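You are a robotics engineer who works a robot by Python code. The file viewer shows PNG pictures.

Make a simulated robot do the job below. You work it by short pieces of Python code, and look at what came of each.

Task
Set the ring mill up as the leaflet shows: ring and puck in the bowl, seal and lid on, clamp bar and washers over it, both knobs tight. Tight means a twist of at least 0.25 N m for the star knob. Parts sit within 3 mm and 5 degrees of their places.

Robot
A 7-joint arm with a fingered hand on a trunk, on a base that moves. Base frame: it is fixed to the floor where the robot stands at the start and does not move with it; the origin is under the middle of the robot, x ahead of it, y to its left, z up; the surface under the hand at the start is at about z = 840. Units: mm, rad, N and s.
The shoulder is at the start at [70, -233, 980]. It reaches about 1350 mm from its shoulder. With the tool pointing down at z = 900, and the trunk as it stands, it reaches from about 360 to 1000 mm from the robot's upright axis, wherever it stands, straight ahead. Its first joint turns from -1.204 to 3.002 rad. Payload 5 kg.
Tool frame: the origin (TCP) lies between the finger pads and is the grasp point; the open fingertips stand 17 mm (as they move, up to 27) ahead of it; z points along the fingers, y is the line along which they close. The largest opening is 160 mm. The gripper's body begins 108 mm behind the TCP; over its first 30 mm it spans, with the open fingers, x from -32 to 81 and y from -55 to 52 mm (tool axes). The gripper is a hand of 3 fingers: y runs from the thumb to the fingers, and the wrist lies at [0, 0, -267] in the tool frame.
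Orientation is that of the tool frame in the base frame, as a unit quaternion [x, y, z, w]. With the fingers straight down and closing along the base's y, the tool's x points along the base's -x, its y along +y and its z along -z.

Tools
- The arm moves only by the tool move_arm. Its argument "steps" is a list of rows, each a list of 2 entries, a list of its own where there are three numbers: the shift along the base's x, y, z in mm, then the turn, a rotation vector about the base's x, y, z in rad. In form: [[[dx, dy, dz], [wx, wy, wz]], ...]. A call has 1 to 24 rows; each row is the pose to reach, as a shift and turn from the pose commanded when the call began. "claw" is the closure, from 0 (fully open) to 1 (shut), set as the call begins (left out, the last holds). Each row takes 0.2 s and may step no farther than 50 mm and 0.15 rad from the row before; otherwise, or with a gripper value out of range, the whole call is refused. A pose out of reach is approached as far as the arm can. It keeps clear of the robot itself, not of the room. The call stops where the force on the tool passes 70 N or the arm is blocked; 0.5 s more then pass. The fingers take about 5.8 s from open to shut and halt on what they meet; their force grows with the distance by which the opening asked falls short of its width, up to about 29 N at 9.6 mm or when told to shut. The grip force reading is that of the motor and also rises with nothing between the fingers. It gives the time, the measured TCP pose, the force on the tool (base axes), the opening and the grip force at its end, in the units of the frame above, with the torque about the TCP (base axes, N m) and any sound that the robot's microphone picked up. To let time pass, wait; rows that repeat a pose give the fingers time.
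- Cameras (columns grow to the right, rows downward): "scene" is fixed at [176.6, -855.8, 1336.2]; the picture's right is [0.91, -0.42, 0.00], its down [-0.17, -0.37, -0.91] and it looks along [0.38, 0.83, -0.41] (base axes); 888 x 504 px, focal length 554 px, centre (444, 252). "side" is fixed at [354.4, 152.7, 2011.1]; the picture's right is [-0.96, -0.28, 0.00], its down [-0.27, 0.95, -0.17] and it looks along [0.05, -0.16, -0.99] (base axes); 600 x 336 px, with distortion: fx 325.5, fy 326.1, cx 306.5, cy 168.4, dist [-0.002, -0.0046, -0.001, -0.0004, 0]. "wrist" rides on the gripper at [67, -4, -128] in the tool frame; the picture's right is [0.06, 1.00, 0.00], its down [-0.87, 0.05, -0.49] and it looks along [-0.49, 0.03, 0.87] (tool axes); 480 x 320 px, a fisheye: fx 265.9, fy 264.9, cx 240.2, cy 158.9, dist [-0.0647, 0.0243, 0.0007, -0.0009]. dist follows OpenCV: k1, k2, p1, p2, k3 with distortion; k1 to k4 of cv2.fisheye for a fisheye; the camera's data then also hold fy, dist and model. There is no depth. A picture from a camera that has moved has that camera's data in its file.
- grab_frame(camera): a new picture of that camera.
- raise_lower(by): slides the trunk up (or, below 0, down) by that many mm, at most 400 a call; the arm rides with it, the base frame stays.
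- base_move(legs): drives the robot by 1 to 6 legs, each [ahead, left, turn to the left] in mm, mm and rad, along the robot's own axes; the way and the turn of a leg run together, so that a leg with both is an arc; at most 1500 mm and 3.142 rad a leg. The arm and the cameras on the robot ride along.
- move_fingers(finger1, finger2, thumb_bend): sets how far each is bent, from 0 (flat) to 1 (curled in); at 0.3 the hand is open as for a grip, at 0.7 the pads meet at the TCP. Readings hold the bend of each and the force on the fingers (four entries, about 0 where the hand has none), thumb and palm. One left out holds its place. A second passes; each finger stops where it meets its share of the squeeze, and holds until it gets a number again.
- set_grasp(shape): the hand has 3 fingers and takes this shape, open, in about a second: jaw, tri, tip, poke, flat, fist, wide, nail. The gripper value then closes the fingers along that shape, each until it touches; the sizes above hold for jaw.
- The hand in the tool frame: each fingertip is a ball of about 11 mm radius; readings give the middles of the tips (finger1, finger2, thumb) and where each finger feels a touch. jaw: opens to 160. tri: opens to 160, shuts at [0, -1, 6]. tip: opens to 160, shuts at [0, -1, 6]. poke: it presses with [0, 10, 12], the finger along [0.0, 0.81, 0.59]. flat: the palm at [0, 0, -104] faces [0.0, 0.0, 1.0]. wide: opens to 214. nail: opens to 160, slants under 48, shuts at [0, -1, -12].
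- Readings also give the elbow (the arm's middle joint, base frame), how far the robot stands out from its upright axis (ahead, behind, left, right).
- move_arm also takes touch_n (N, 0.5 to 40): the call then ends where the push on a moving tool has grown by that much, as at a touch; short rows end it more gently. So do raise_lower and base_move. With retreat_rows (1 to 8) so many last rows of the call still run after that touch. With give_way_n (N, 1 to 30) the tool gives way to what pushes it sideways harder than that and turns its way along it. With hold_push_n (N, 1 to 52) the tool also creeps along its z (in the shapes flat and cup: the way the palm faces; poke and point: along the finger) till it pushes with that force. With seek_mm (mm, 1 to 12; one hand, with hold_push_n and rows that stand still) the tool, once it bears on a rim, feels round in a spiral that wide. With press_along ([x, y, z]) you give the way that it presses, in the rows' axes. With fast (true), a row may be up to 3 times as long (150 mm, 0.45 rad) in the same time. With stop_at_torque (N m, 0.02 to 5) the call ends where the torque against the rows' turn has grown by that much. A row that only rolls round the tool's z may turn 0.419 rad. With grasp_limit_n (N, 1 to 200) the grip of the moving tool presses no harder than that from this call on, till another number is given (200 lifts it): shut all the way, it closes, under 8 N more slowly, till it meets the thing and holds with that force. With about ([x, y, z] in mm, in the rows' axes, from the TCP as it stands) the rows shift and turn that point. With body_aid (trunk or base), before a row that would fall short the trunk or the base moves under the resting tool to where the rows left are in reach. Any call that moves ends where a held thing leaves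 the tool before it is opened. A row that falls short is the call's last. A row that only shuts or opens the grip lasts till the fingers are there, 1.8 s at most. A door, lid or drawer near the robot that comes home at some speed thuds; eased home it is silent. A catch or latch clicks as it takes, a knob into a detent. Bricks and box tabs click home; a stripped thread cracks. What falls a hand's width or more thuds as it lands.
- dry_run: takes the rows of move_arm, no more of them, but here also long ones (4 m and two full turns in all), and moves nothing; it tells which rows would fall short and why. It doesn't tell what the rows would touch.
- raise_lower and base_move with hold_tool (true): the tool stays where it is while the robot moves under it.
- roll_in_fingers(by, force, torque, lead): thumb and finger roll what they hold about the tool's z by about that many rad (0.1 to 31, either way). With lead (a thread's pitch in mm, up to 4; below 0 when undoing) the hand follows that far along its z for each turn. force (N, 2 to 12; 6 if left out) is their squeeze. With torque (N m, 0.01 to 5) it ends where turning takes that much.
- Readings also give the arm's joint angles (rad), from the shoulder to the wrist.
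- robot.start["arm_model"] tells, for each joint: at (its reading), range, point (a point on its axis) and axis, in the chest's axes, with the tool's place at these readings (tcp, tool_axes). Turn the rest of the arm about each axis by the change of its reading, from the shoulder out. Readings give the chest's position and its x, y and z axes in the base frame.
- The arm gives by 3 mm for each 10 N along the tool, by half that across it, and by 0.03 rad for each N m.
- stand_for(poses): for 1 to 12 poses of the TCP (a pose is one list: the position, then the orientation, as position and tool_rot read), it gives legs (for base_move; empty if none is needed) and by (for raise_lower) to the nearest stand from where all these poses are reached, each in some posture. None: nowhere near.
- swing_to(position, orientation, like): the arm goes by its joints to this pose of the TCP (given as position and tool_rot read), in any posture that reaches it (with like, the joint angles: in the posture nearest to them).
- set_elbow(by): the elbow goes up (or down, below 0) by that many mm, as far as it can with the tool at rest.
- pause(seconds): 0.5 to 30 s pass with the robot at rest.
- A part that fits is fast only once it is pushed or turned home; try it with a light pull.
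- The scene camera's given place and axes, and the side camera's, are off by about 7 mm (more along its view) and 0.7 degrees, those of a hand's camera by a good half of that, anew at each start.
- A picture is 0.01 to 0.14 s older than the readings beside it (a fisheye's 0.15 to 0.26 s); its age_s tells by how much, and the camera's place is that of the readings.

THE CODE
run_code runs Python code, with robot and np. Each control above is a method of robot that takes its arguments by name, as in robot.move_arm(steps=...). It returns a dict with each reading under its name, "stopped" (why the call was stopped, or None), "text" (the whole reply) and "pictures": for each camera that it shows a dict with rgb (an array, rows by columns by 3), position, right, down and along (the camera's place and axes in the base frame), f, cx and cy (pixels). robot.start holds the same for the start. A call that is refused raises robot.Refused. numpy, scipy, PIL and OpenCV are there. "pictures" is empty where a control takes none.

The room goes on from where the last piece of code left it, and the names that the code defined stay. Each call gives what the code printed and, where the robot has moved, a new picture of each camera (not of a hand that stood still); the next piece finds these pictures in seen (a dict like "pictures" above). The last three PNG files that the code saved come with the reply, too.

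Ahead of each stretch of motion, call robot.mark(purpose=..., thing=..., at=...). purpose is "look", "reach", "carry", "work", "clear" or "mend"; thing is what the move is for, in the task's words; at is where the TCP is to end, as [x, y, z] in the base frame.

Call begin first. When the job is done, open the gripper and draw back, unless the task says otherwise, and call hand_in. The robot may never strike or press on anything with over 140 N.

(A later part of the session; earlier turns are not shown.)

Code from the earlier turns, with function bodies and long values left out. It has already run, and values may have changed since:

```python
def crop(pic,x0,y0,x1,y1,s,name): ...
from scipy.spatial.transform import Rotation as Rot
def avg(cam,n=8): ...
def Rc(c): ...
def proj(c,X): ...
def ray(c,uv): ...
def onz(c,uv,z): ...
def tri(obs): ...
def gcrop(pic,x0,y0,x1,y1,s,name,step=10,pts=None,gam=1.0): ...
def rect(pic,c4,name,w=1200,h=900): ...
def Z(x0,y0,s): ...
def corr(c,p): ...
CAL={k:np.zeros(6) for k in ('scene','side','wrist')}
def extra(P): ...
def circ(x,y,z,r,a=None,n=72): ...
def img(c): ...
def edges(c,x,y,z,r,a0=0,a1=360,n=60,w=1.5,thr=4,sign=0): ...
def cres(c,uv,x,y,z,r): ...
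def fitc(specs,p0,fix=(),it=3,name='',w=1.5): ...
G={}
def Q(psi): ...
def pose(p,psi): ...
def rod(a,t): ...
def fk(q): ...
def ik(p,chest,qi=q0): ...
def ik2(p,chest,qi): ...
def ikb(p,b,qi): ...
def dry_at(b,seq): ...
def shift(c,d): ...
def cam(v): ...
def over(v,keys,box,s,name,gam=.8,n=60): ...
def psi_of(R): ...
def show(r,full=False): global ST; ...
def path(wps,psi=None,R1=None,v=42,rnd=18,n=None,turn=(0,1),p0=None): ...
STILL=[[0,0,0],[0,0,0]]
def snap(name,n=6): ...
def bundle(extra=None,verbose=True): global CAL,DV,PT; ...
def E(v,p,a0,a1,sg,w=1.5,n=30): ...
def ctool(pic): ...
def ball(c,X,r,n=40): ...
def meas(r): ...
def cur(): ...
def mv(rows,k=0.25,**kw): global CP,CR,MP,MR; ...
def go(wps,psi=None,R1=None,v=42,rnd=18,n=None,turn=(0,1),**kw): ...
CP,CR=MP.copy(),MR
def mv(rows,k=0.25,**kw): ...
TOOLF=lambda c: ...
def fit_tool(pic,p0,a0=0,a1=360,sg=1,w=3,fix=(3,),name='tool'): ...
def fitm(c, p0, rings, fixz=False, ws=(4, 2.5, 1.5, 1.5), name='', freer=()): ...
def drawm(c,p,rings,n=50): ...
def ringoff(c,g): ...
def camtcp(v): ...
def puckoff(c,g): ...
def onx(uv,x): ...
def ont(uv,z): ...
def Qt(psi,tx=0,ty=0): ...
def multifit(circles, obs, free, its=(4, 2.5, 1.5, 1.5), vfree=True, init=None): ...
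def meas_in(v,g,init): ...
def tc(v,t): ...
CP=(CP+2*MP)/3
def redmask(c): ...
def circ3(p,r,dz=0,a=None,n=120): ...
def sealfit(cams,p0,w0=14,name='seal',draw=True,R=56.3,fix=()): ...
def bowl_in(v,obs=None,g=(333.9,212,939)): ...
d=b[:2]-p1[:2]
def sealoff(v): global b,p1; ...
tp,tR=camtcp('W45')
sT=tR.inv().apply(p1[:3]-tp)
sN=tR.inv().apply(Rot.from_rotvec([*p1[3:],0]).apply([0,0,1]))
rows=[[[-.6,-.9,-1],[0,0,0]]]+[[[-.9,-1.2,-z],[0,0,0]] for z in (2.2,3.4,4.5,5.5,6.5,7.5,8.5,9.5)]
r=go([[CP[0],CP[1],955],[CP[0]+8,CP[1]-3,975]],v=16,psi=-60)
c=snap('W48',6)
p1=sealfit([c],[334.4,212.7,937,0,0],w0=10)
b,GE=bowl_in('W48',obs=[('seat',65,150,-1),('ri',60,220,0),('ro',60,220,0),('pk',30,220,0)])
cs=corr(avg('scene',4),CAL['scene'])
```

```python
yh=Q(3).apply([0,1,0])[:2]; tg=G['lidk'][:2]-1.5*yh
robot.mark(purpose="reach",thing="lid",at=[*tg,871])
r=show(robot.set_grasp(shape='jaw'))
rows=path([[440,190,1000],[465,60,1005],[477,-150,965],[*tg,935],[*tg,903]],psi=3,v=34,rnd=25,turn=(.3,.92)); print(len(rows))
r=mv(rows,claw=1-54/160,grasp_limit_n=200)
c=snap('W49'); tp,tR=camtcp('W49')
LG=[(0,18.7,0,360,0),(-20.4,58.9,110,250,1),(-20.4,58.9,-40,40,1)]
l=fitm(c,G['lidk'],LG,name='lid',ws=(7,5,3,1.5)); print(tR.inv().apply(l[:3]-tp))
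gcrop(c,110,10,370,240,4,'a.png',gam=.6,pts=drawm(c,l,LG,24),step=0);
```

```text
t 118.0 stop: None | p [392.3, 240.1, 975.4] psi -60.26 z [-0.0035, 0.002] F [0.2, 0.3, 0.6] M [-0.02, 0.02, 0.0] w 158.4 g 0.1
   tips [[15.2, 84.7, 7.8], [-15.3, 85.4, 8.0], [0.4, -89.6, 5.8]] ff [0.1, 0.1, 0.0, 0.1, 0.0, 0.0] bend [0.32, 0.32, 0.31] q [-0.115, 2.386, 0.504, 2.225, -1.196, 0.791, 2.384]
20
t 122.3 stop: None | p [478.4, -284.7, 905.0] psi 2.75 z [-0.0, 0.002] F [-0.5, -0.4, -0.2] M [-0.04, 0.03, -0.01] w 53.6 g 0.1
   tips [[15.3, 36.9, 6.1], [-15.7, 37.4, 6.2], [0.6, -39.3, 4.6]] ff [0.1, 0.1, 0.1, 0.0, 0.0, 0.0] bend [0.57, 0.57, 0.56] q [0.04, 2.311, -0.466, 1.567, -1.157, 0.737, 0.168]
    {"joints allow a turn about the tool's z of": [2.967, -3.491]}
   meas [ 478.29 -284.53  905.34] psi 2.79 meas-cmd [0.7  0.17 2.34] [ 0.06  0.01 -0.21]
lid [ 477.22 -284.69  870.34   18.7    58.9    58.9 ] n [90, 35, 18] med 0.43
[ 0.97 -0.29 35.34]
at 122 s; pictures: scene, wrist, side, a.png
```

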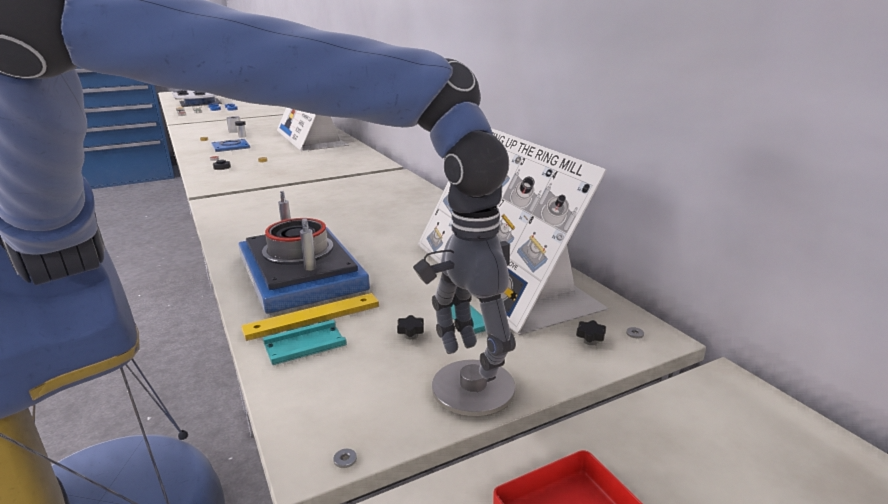

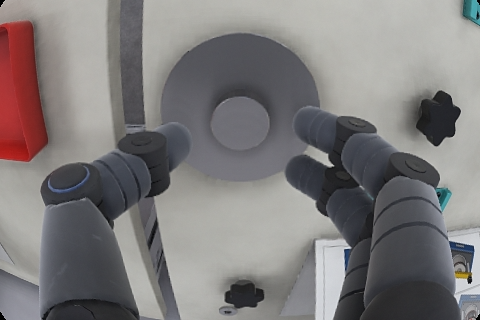

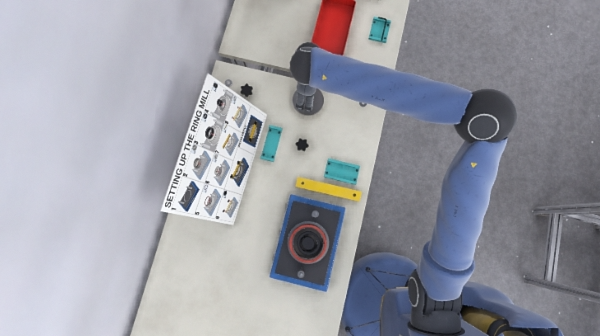

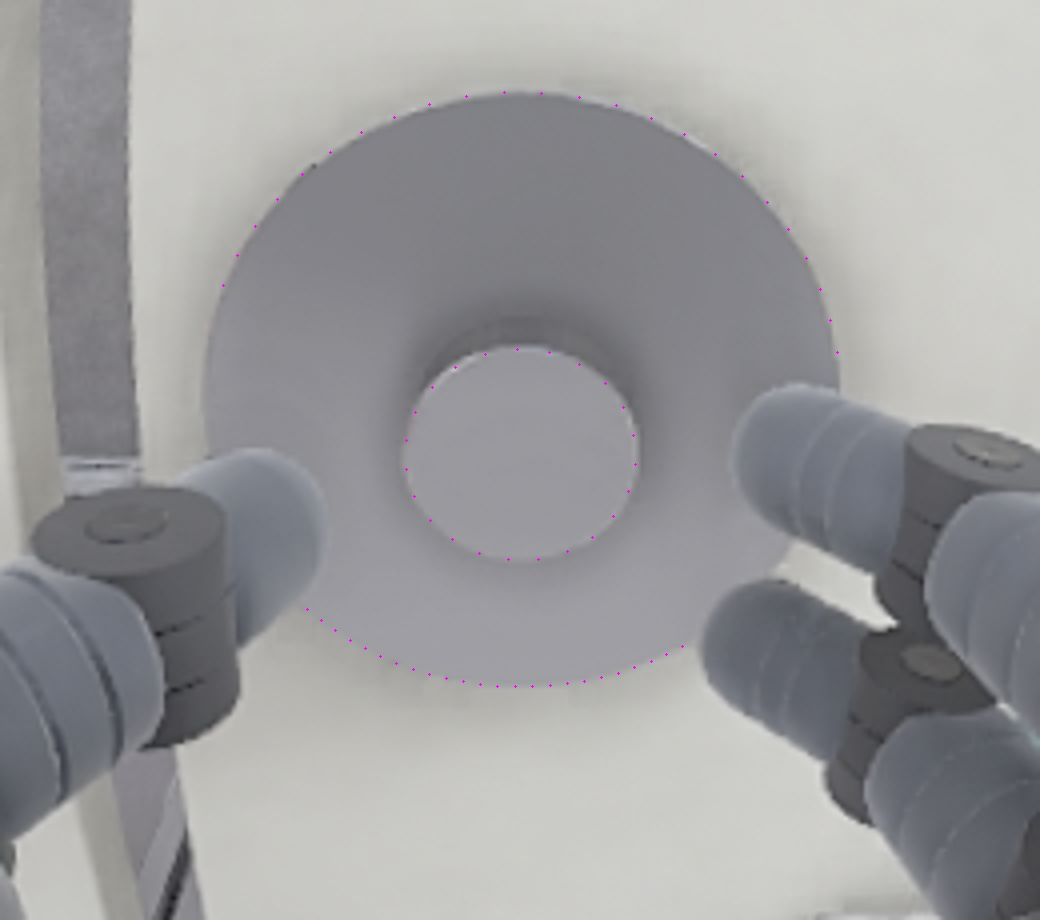

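```python
d=l[:2]-1.3*yh-tp[:2]
r=go([[*(CP[:2]+d),CP[2]-33.5]],v=10,psi=3,claw=1-48/160)
assert r['contact_force'][2]<3
r=mv([STILL],claw=1,k=.1)
c=snap('W50',4); tp,tR=camtcp('W50')
LG=[(0,18.7,-50,50,0),(0,18.7,140,220,0),(-20.4,58.6,120,240,1),(-20.4,58.6,-35,35,1)]
l=fitm(c,l,LG,name='lid',ws=(7,5,3,1.5)); lT=tR.inv().apply(l[:3]-tp); print(lT)
gcrop(c,110,10,370,240,4,'a.png',gam=.6,pts=drawm(c,l,LG,24),step=0);
```

```text
t 124.0 stop: None | p [477.2, -285.9, 871.2] psi 2.64 z [0.002, 0.0] F [-0.7, -0.1, 1.3] M [-0.08, 0.0, 0.01] w 48.5 g 0.1
   tips [[15.4, 33.9, 6.9], [-15.2, 34.3, 4.9], [0.1, -35.7, 5.0]] ff [0.1, 0.1, 0.0, 0.0, 1.8, 0.1] bend [0.58, 0.58, 0.58] q [0.054, 2.272, -0.482, 1.597, -1.136, 0.684, 0.194]
    {'touch': [None, None, [-0.3, -40.8, 19.5]], "joints allow a turn about the tool's z of": [2.793, -3.491]}
   meas [ 476.74 -285.68  871.81] psi 2.69 meas-cmd [-0.13  0.6   1.72] [-0.04 -0.07 -0.31]
t 125.6 stop: None | p [477.1, -286.9, 870.7] psi 2.52 z [0.002, 0.0] F [0.3, -1.4, 1.5] M [-0.01, -0.04, -0.09] w 28.4 g 29.0
   tips [[14.9, 22.4, 6.8], [-14.8, 26.6, 6.0], [-0.1, -24.7, 4.0]] ff [11.3, 14.3, 0.0, 0.0, 29.1, 0.1] bend [0.64, 0.63, 0.63] q [0.054, 2.272, -0.482, 1.595, -1.136, 0.682, 0.194]
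    {'mean force': [-0.13, -0.02, 2.63], 'touch': [[10.6, 16.0, 5.4], [-10.6, 20.3, 6.8], [-2.3, -18.2, 7.2]], "joints allow a turn about the tool's z of": [2.793, -3.491]}
   meas [ 477.34 -286.8   870.83] psi 2.62 meas-cmd [ 0.49 -0.67  0.32] [-0.01 -0.07 -0.3 ]
lid [ 479.3  -283.56  873.08   18.7    18.7    58.6    58.6 ] n [25, 17, 30, 17] med 0.29
[-1.88  3.05 -2.11]
at 126 s; pictures: scene, wrist, side, a.png
```

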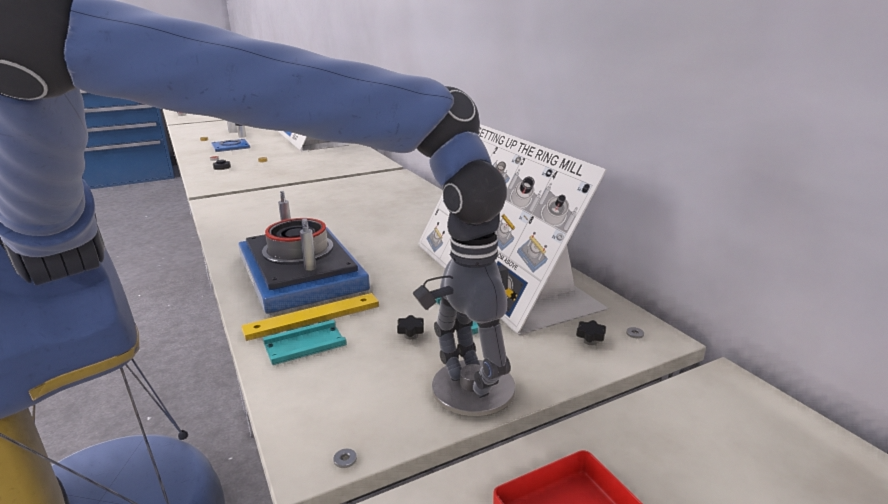

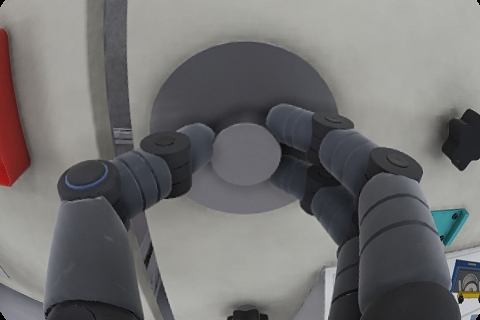

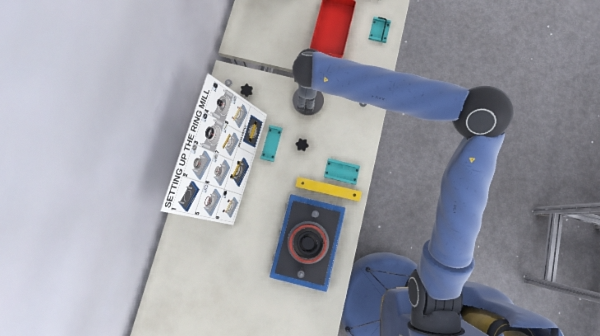

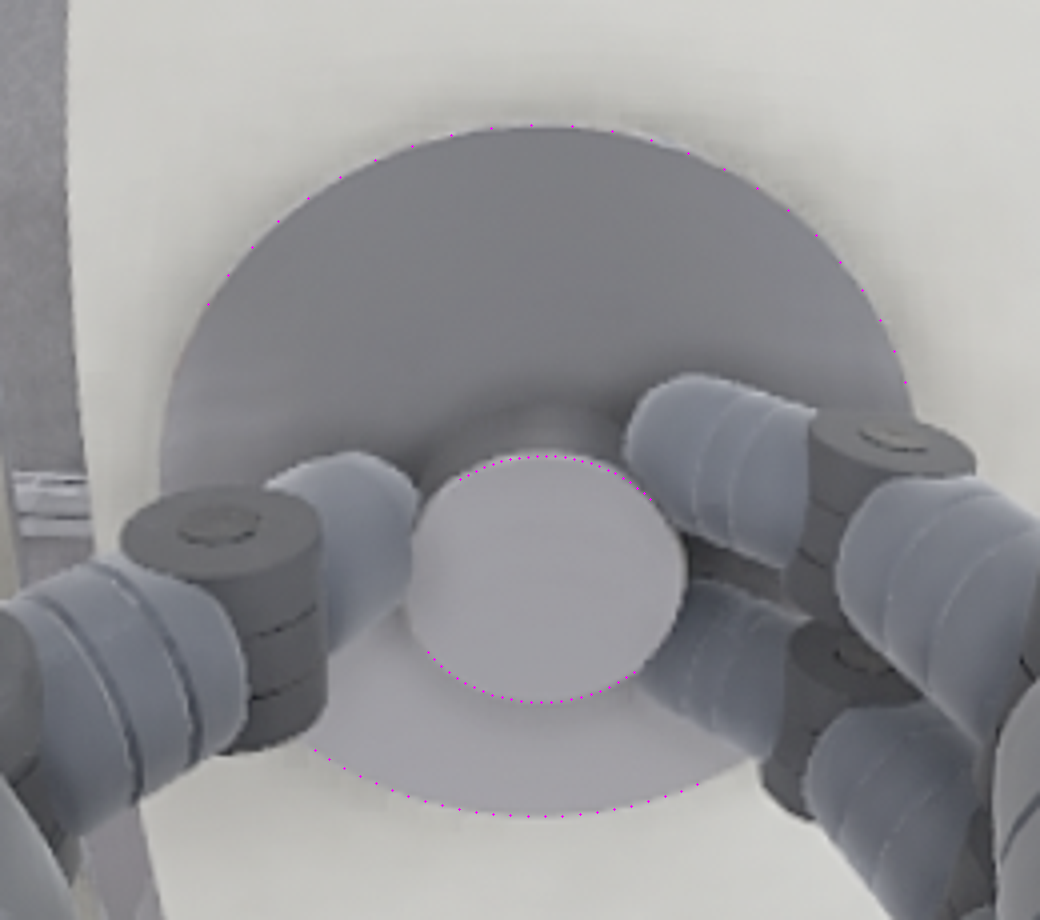

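```python
tg=np.array([334.2,212.0])-Q(3).apply(lT)[:2]
robot.mark(purpose="carry",thing="lid",at=[*tg,965])
rows=path([[CP[0],CP[1],915],[460,-20,972],[440,150,992],[400,tg[1],992],[*tg,990],[*tg,977]],psi=3,v=34,rnd=20); print(len(rows))
r=mv(rows)
c=snap('W51'); tp,tR=camtcp('W51')
l=fitm(c,tp+tR.apply(lT),LG,name='lid',ws=(7,5,3,1.5)); lT=tR.inv().apply(l[:3]-tp); print(lT)
gcrop(c,0,0,480,260,3,'a.png',gam=.6,pts=np.vstack([drawm(c,l,LG,24),proj(c,[PT[n] for n in PT]),proj(c,circ(*G['seatO']))]),step=0)
cs=corr(avg('scene',4),CAL['scene']); gcrop(cs,250,180,360,275,9,'b.png',gam=.6,step=0);
```

```text
21
t 130.4 stop: None | p [333.0, 210.8, 977.0] psi 3.21 z [-0.0041, 0.0019] F [0.8, -0.6, -11.3] M [-0.02, -0.01, -0.01] w 28.3 g 29.4
   tips [[14.9, 22.4, 6.8], [-14.8, 26.6, 6.0], [-0.1, -24.7, 4.0]] ff [12.4, 12.5, 0.1, 0.1, 24.9, 0.0] bend [0.64, 0.63, 0.63] q [0.035, 2.332, 0.45, 2.339, -1.227, 0.827, 1.286]
    {'touch': [[11.1, 16.3, 6.7], [-11.3, 19.0, 5.6], [-1.4, -17.2, 5.0]], "joints allow a turn about the tool's z of": [1.745, -4.189]}
   meas [333.03 209.86 976.7 ] psi 3.18 meas-cmd [ 0.55  1.   -0.3 ] [0.11 0.21 0.18]
lid [334.81 212.18 977.44  18.7   18.7   58.6   58.6 ] n [25, 20, 28, 17] med 0.21
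[-1.91  3.16 -1.04]
at 130 s; pictures: scene, wrist, side, a.png, b.png
```

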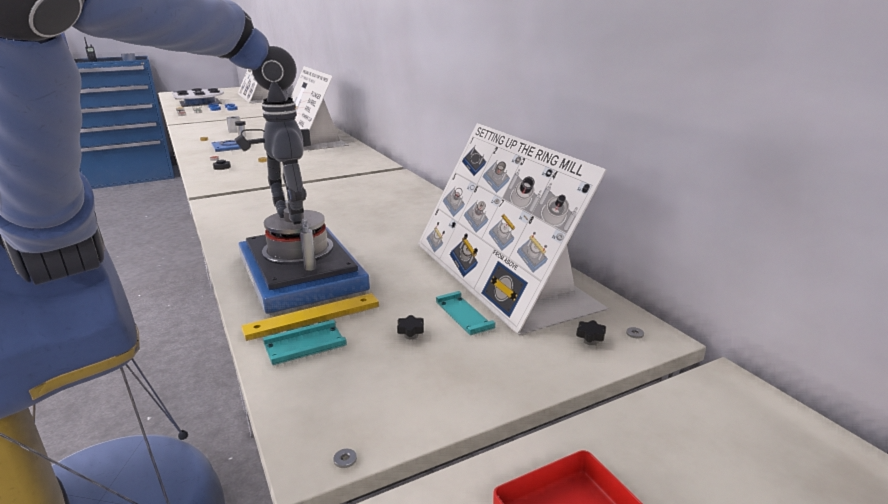

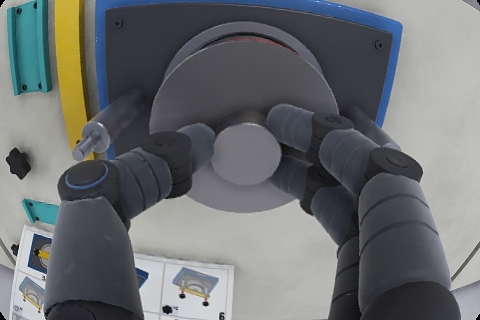

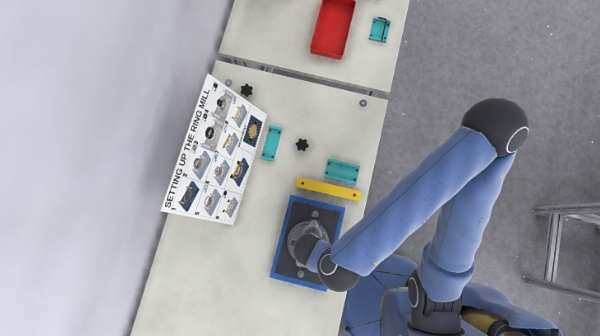

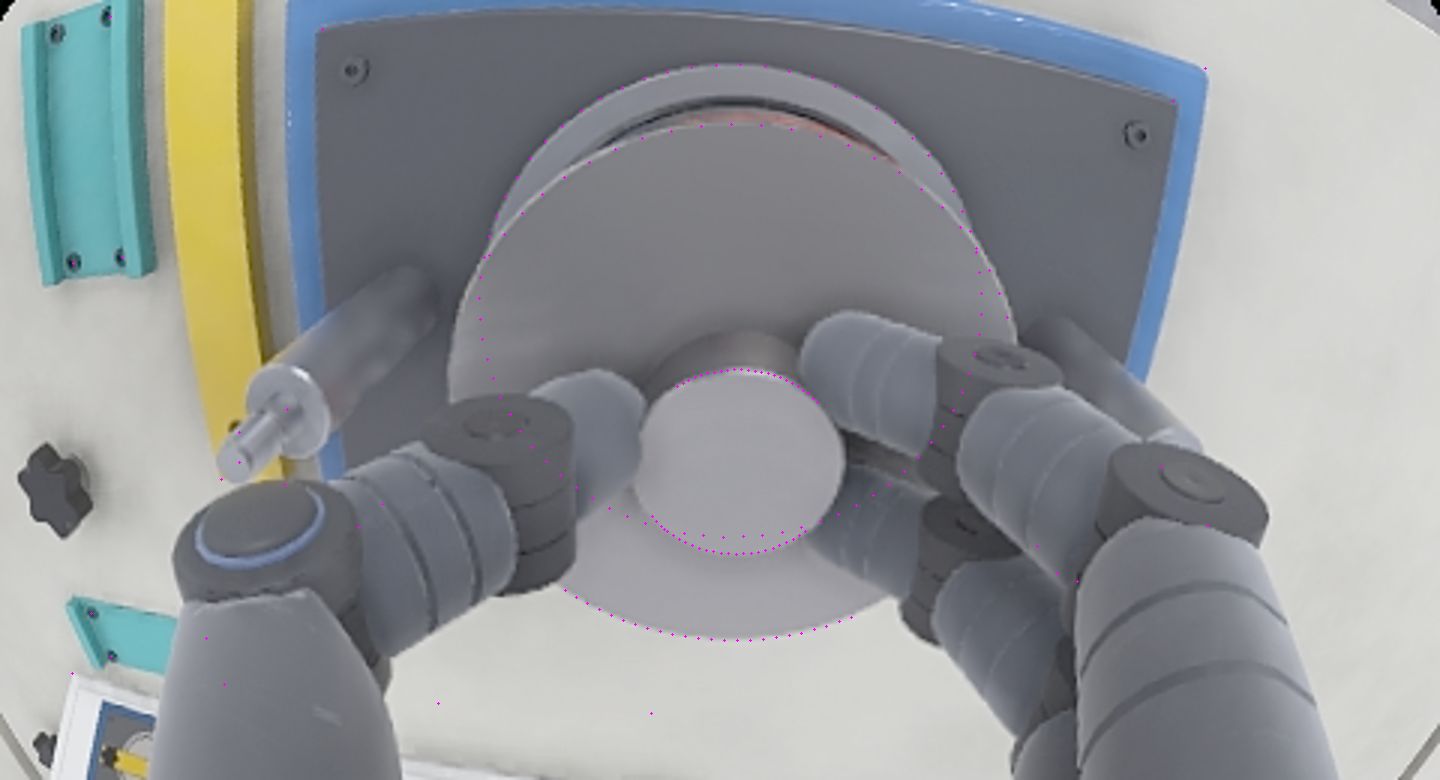

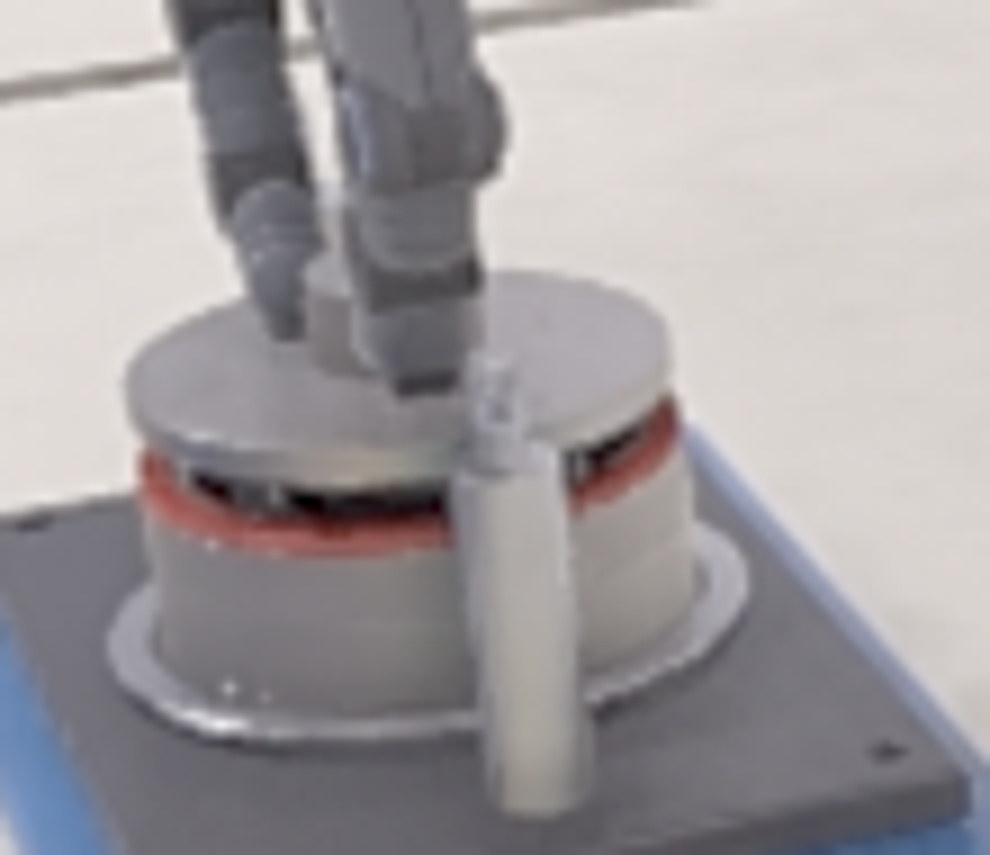

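```python
s=fitm(c,G['seatO'],[(0,69.64,115,245,-1)],name='seat',fixz=True)
ls=fitm(cs,l,[(-20.4,58.6,-20,55,1),(-20.4,58.6,125,175,1)],name='lid scene',fixz=True,ws=(1.5,1.2,1))
d=s[:2]+[.25,.2]-l[:2]; print(d); d=np.clip(d,-2,2)*.8
rows=[[[*(d*.6),-2],[0,0,0]]]+[[[*d,-z],[0,0,0]] for z in (4,5.5,7,8.5,10,11.5,13,14.5,16,17.5)]
r=mv(rows,touch_n=9); CP=MP.copy()
c=snap('W52'); tp,tR=camtcp('W52')
l=fitm(c,tp+tR.apply(lT),LG,name='lid',ws=(7,5,3,1.5)); s=fitm(c,G['seatO'],[(0,69.64,115,245,-1)],name='seat',fixz=True)
cs=corr(avg('scene',4),CAL['scene']); gcrop(cs,250,180,360,275,9,'b.png',gam=.6,step=0);
```

```text
seat [333.68 212.11 897.14  69.64] n [31] med 0.12
lid scene [333.51 212.38 977.44  58.6   58.6 ] n [17, 12] med 0.12
[-0.88  0.13]
t 133.2 stop: stopped in row 11: the force on the tool changed by as much as was asked; the commanded pose now lies on the row's line, as far along as the tool got | p [332.4, 209.5, 965.6] psi 3.21 z [-0.0021, 0.0039] F [-0.9, -0.7, -9.0] M [0.07, -0.03, -0.05] w 28.3 g 29.1
   tips [[14.9, 22.4, 6.8], [-14.8, 26.6, 6.0], [-0.1, -24.7, 4.0]] ff [12.1, 13.0, 0.0, 0.1, 25.5, 0.1] bend [0.64, 0.63, 0.63] q [0.024, 2.323, 0.447, 2.354, -1.213, 0.805, 1.306]
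    {'touch': [[11.2, 16.1, 5.4], [-11.6, 19.7, 6.0], [-2.0, -16.4, 3.9]], "joints allow a turn about the tool's z of": [1.571, -4.189], 'stopped in row 11': "the force on the tool changed by as much as was asked; the commanded pose now lies on the row's line, as far along as the tool got"}
   meas [332.58 209.58 965.08] psi 3.28 meas-cmd [0.66 0.37 5.65] [0.12 0.07 0.24]
   TEXT: ['touch: [[11.2, 16.1, 5.4], [-11.6, 19.7, 6.0], [-2.0, -16.4, 3.9]]', "joints allow a turn about the tool's z of: [1.571, -4.189]", "stopped in row 11: the force on the tool changed by as much as was asked; the commanded pose now lies on the row's line, as far along as the tool got"]
lid [334.73 212.82 965.98  18.7   18.7   58.6   58.6 ] n [25, 15, 26, 17] med 0.28
seat [333.79 212.69 897.14  69.64] n [32] med 0.21
at 133 s; pictures: scene, wrist, side, b.png
```

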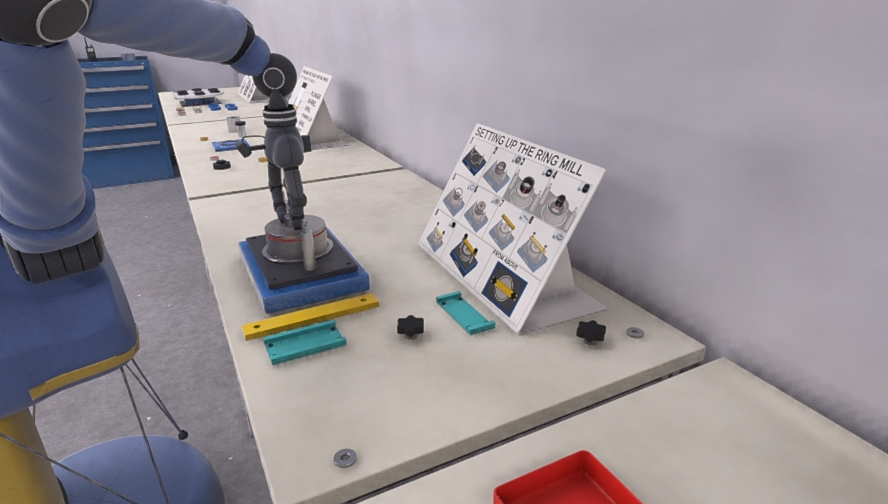

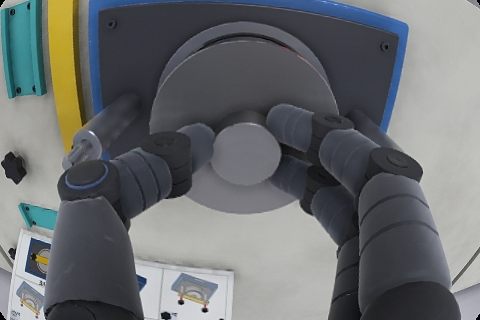

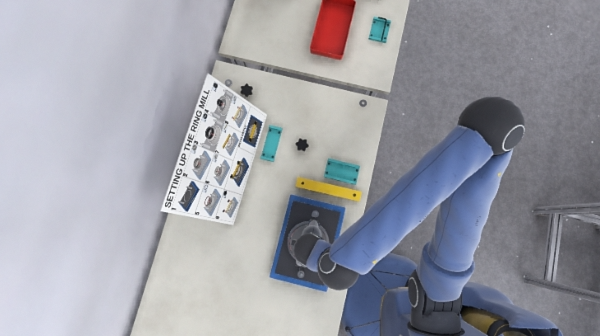

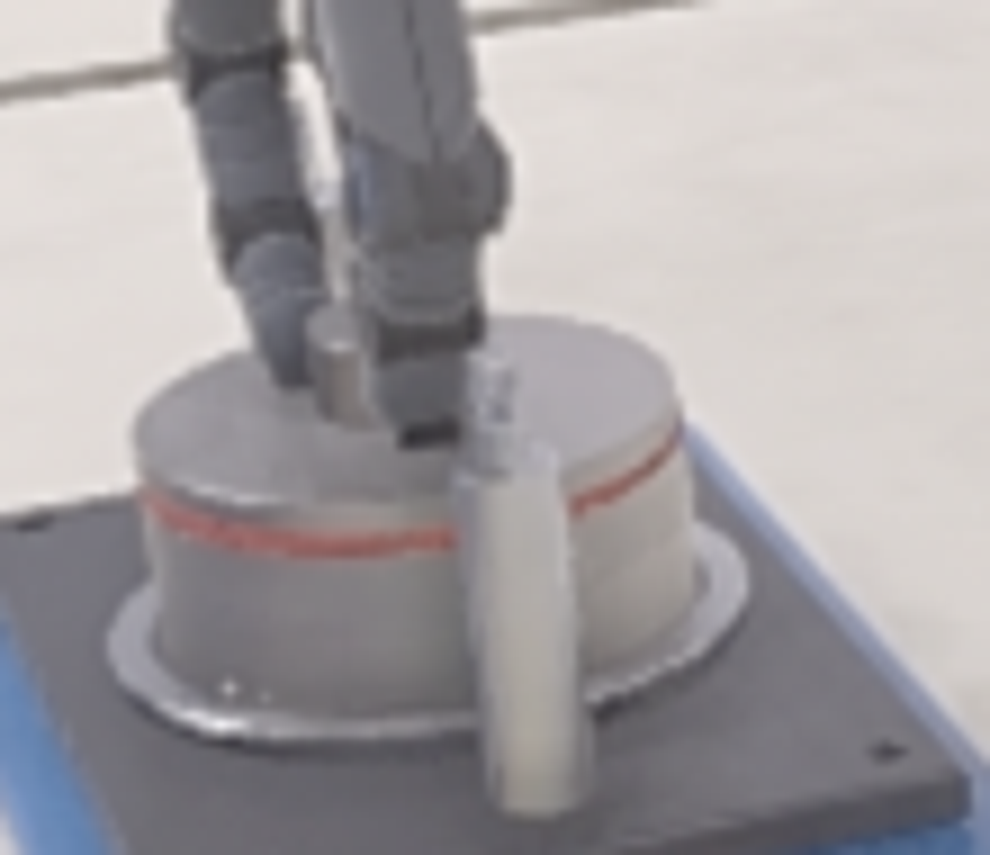

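```python
robot.mark(purpose="work",thing="lid",at=[332.5,209.5,964])
r=mv([[[0,0,-z],[0,0,0]] for z in (2.5,5.5,8)],k=0)
c=snap('W53',4); tp,tR=camtcp('W53')
l=fitm(c,tp+tR.apply(lT),LG,name='lid',ws=(7,5,3,1.5)); s=fitm(c,G['seatO'],[(0,69.64,115,245,-1)],name='seat',fixz=True)
```

```text
t 133.9 stop: None | p [332.3, 209.6, 965.1] psi 3.09 z [0.0019, 0.0021] F [-1.4, -3.4, 12.4] M [-0.21, -0.01, -0.03] w 28.9 g 29.2
   tips [[14.9, 22.4, 6.8], [-14.7, 25.0, 6.0], [-0.1, -24.7, 4.0]] ff [12.6, 16.4, 0.0, 0.0, 38.5, 0.1] bend [0.64, 0.63, 0.63] q [0.021, 2.323, 0.447, 2.354, -1.211, 0.799, 1.307]
    {'touch': [[11.1, 16.8, 5.6], [-11.6, 20.5, 7.8], [-0.9, -18.7, 8.0]], "joints allow a turn about the tool's z of": [1.571, -4.189]}
   meas [331.87 210.43 964.77] psi 3.09 meas-cmd [-0.7   0.85  7.69] [-0.08 -0.2  -0.19]
lid [333.52 214.53 966.    18.7   18.7   58.6   58.6 ] n [25, 19, 23, 17] med 0.28
seat [332.69 213.79 897.14  69.64] n [32] med 0.25
at 134 s; pictures: scene, wrist, side
```

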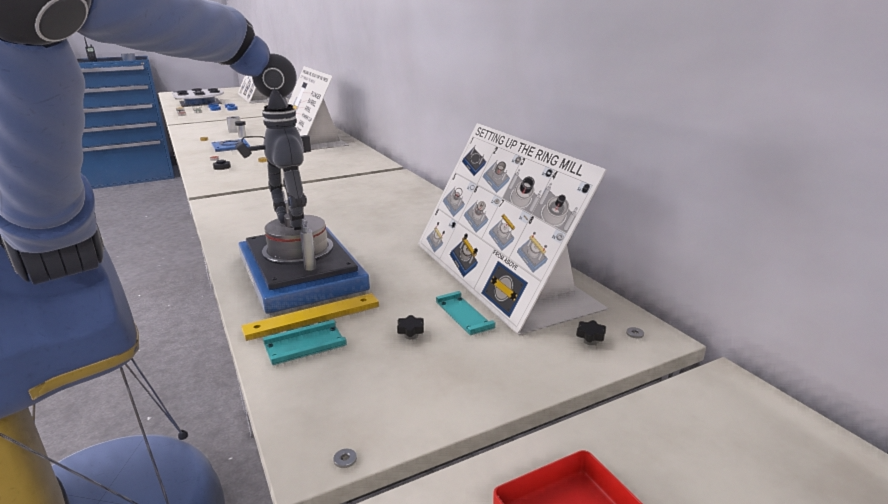

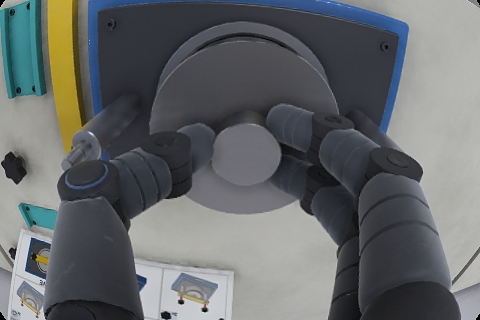

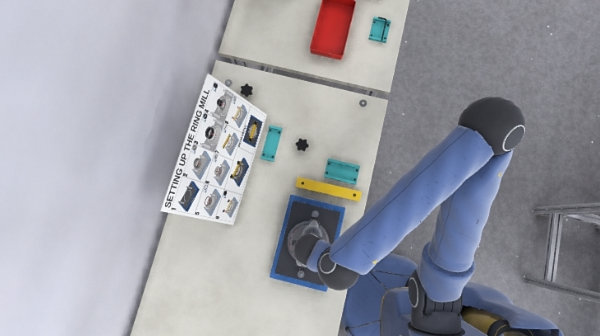

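```python
robot.mark(purpose="clear",thing="lid",at=[332.5,209.5,1022])
r=mv([[[0,0,z],[0,0,0]] for z in (4,6,7.5,8.5)],claw=1-46/160,k=.2)
assert r['width']>40 and max(r['finger forces'])<4
BC=(PT['barA']+PT['barB'])/2; bang=np.degrees(np.arctan2(*(PT['barA']-PT['barB'])[[1,0]])); print(BC,bang)
robot.mark(purpose="reach",thing="clamp bar",at=[BC[0],BC[1],860])
rows=path([[CP[0],CP[1],1024],[322,70,1024],[BC[0],BC[1]-1,985],[BC[0],BC[1]-1,912]],psi=psi_of(CR)+179.5,n=24,rnd=16)
print(robot.dry_run(steps=rows)['text'],rows[-1])
r=mv(rows)
c=snap('W54'); gcrop(c,0,0,480,320,3,'a.png',gam=.6,pts=proj(c,[PT[n] for n in PT]),step=0);
```

```text
t 135.2 stop: None | p [331.7, 211.4, 964.3] psi 3.21 z [-0.0021, 0.0039] F [0.1, 0.1, 1.9] M [0.07, -0.04, 0.03] w 48.3 g 6.3
   tips [[15.9, 34.1, 6.3], [-14.7, 34.7, 6.6], [0.2, -35.4, 4.4]] ff [0.1, 1.6, 0.0, 0.0, 0.0, 0.0] bend [0.58, 0.57, 0.58] q [0.024, 2.321, 0.447, 2.354, -1.211, 0.805, 1.306]
    {'touch': [None, [-16.5, 34.7, 18.7], None], "joints allow a turn about the tool's z of": [1.571, -4.189]}
   meas [331.92 211.04 964.53] psi 3.19 meas-cmd [-0.66  1.46 -1.05] [ 0.07 -0.03 -0.09]
[314.82  15.82 852.72] 2.82682570249983
every row is in reach
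fingertips at the last pose, as now bent (base frame): [[331.0, -19.0, 905.0], [301.0, -21.0, 904.0], [313.0, 51.0, 906.0]] [[-17.630189566020192, -195.05787412579363, -53.367669706430775], [0.0032492612311601204, -0.004360714621831281, 3.1328585197237517]]
t 140.5 stop: None | p [314.2, 15.0, 910.8] psi -177.25 z [-0.0079, -0.0022] F [0.2, 0.2, 0.0] M [-0.02, 0.01, 0.01] w 44.8 g 0.0
   tips [[16.1, 33.1, 6.5], [-15.1, 33.0, 5.6], [-0.7, -35.5, 4.6]] ff [0.1, 0.0, 0.0, 0.0, 0.1, 0.0] bend [0.59, 0.59, 0.59] q [0.379, 2.332, -0.208, 2.321, -1.229, 0.67, -2.299]
    {"joints allow a turn about the tool's z of": [5.236, -0.698]}
   meas [313.05  14.74 911.09] psi -177.29 meas-cmd [-1.77 -0.08 -0.91] [-0.08  0.51 -0.05]
at 140 s; pictures: scene, wrist, side, a.png
```

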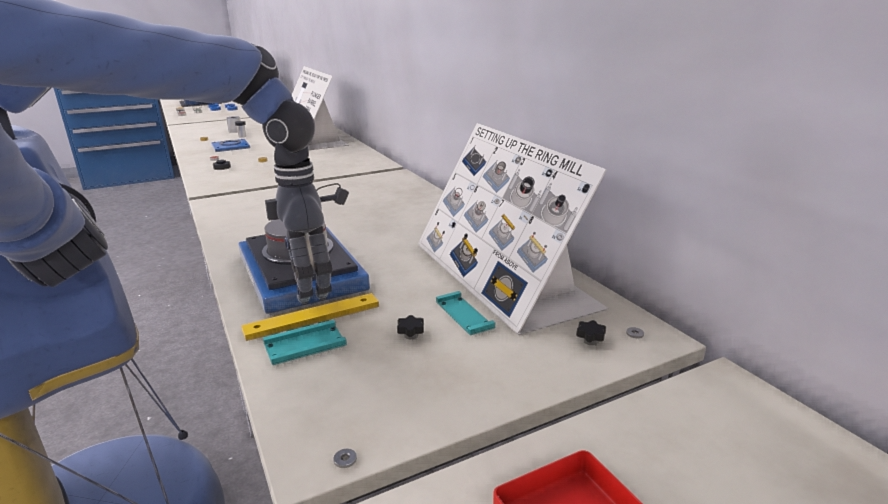

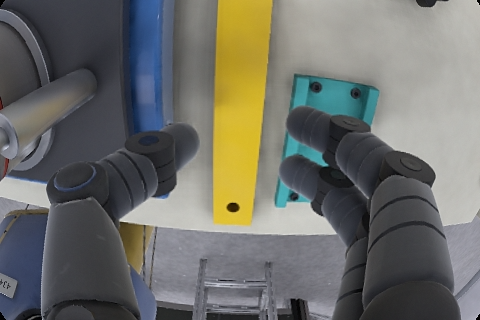

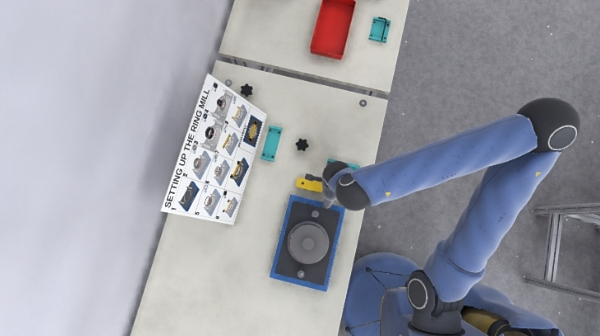

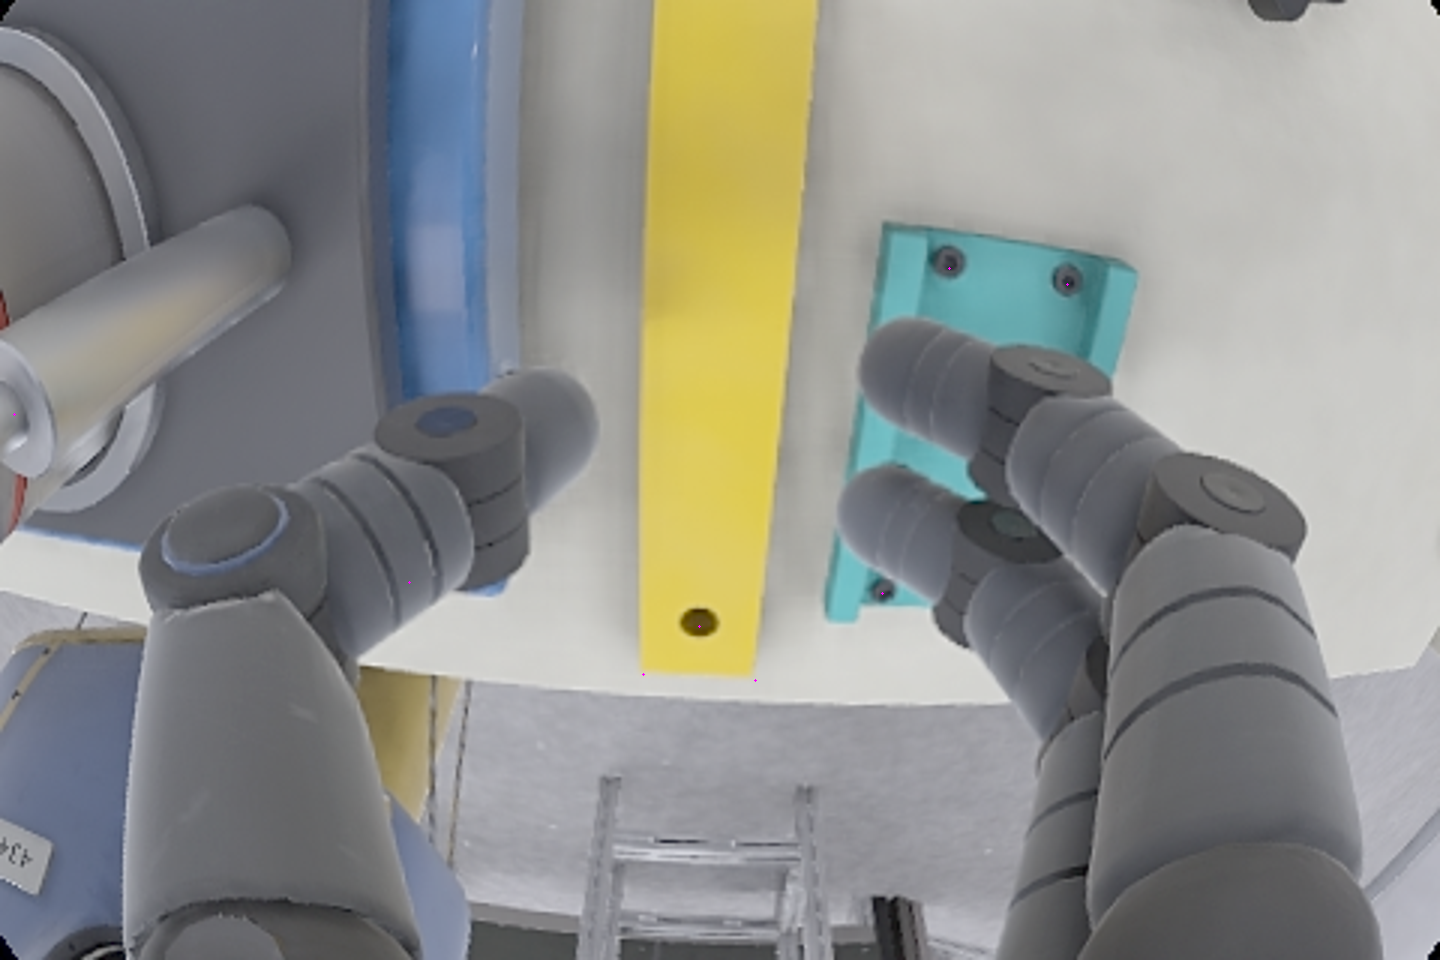

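```python
tp,tR=camtcp('W54'); w=Z(0,0,3)
def T_(uv,z): return Q(182.8).inv().apply(onz(c,[w(*uv)],z)[0]-tp)
for n,uv,z in (('barL',(642,330),852.6),('barR',(791,330),852.6),('barL2',(652,20),852.6),('barR2',(817,20),852.6),('barL3',(641,670),852.6),('barR3',(755,675),852.6),('hole',(699,622),852.6),('base bottom',(519,290),840.3),('base top',(486,290),873),('plate',(385,290),880),('tray',(873,290),850),('tray',(826,615),850)):
    print(n,T_(uv,z))
ct=ctool(c)
for n,uv,z in (('th dip outer',(373,440),-17.5),('th dip c',(447,421),-17.5),('th pip outer',(140,570),-54),('f dip outer',(1111,385),-15),('f tip inner',(860,375),6),('th inner',(598,425),4.6)):
    print(n,ont(w(*uv),z))
```

```text
barL [  1.45 -19.56  58.77]
barR [ 3.65 16.57 58.77]
barL2 [ 77.57 -20.18  58.77]
barR2 [80.02 16.28 58.77]
barL3 [-111.81  -19.15   58.77]
barR3 [-111.44   17.28   58.77]
hole [-89.84  -1.51  58.77]
base bottom [  7.15 -53.35  71.07]
base top [ 17.21 -52.54  38.37]
plate [ 19.55 -74.11  31.37]
tray [14.92 36.   61.37]
tray [-87.13  37.04  61.37]
th dip outer [  8.69 -57.23 -17.5 ]
th dip c [ 12.71 -43.46 -17.5 ]
th pip outer [  5.32 -83.88 -54.  ]
f dip outer [ 25.44  62.44 -15.  ]
f tip inner [14.61 24.    6.  ]
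th inner [  2.27 -22.46   4.6 ]
at 140 s; pictures: none, as the robot has not moved
```

```python
d=Q(182.8).apply([4.3,1.0,0])[:2]
r=go([[*(CP[:2]+d),895],[*(CP[:2]+d),866]],psi=182.6,v=11,rnd=5,claw=1-40.5/160,touch_n=3)
assert not r['stopped']
r=mv([[[0,0,-z],[0,0,0]] for z in (2,3.6,5,6.2,7.4,8.6,9.8)],touch_n=2.5)
c=snap('W55',4); gcrop(c,0,0,480,320,3,'a.png',gam=.6,step=0);
```

```text
t 142.9 stop: None | p [319.2, 14.0, 866.9] psi -177.36 z [-0.0, 0.002] F [0.5, -0.4, -0.3] M [0.02, -0.02, 0.01] w 40.3 g 0.1
   tips [[15.2, 31.1, 7.5], [-15.2, 31.8, 6.9], [-0.5, -32.1, 3.4]] ff [0.1, 0.0, 0.0, 0.1, 0.0, 0.0] bend [0.6, 0.6, 0.6] q [0.365, 2.278, -0.253, 2.353, -1.192, 0.578, -2.262]
    {"joints allow a turn about the tool's z of": [5.236, -0.698]}
   meas [318.67  14.59 867.11] psi -177.36 meas-cmd [-0.05  0.58  1.11] [0.23 0.03 0.04]
t 143.8 stop: stopped in row 2: the force on the tool changed by as much as was asked; the commanded pose now lies on the row's line, as far along as the tool got | p [319.2, 14.1, 866.4] psi -177.36 z [-0.0, 0.002] F [-1.0, 1.4, 0.1] M [0.0, -0.04, 0.0] w 39.5 g 0.1
   tips [[15.6, 30.1, 5.9], [-15.2, 30.3, 6.1], [-0.5, -32.1, 3.4]] ff [0.6, 0.6, 0.0, 0.1, 0.3, 0.1] bend [0.6, 0.6, 0.6] q [0.365, 2.276, -0.255, 2.353, -1.192, 0.576, -2.262]
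    {'touch': [[14.3, 38.1, 14.0], [-14.9, 36.9, 14.0], [-1.1, -53.2, -10.3]], "joints allow a turn about the tool's z of": [5.236, -0.698], 'stopped in row 2': "the force on the tool changed by as much as was asked; the commanded pose now lies on the row's line, as far along as the tool got"}
   meas [319.19  14.12 866.08] psi -177.35 meas-cmd [ 0.48 -0.03  9.6 ] [ 0.12 -0.01  0.04]
   TEXT: ['touch: [[14.3, 38.1, 14.0], [-14.9, 36.9, 14.0], [-1.1, -53.2, -10.3]]', "joints allow a turn about the tool's z of: [5.236, -0.698]", "stopped in row 2: the force on the tool changed by as much as was asked; the commanded pose now lies on the row's line, as far along as the tool got"]
at 144 s; pictures: scene, wrist, side, a.png
```

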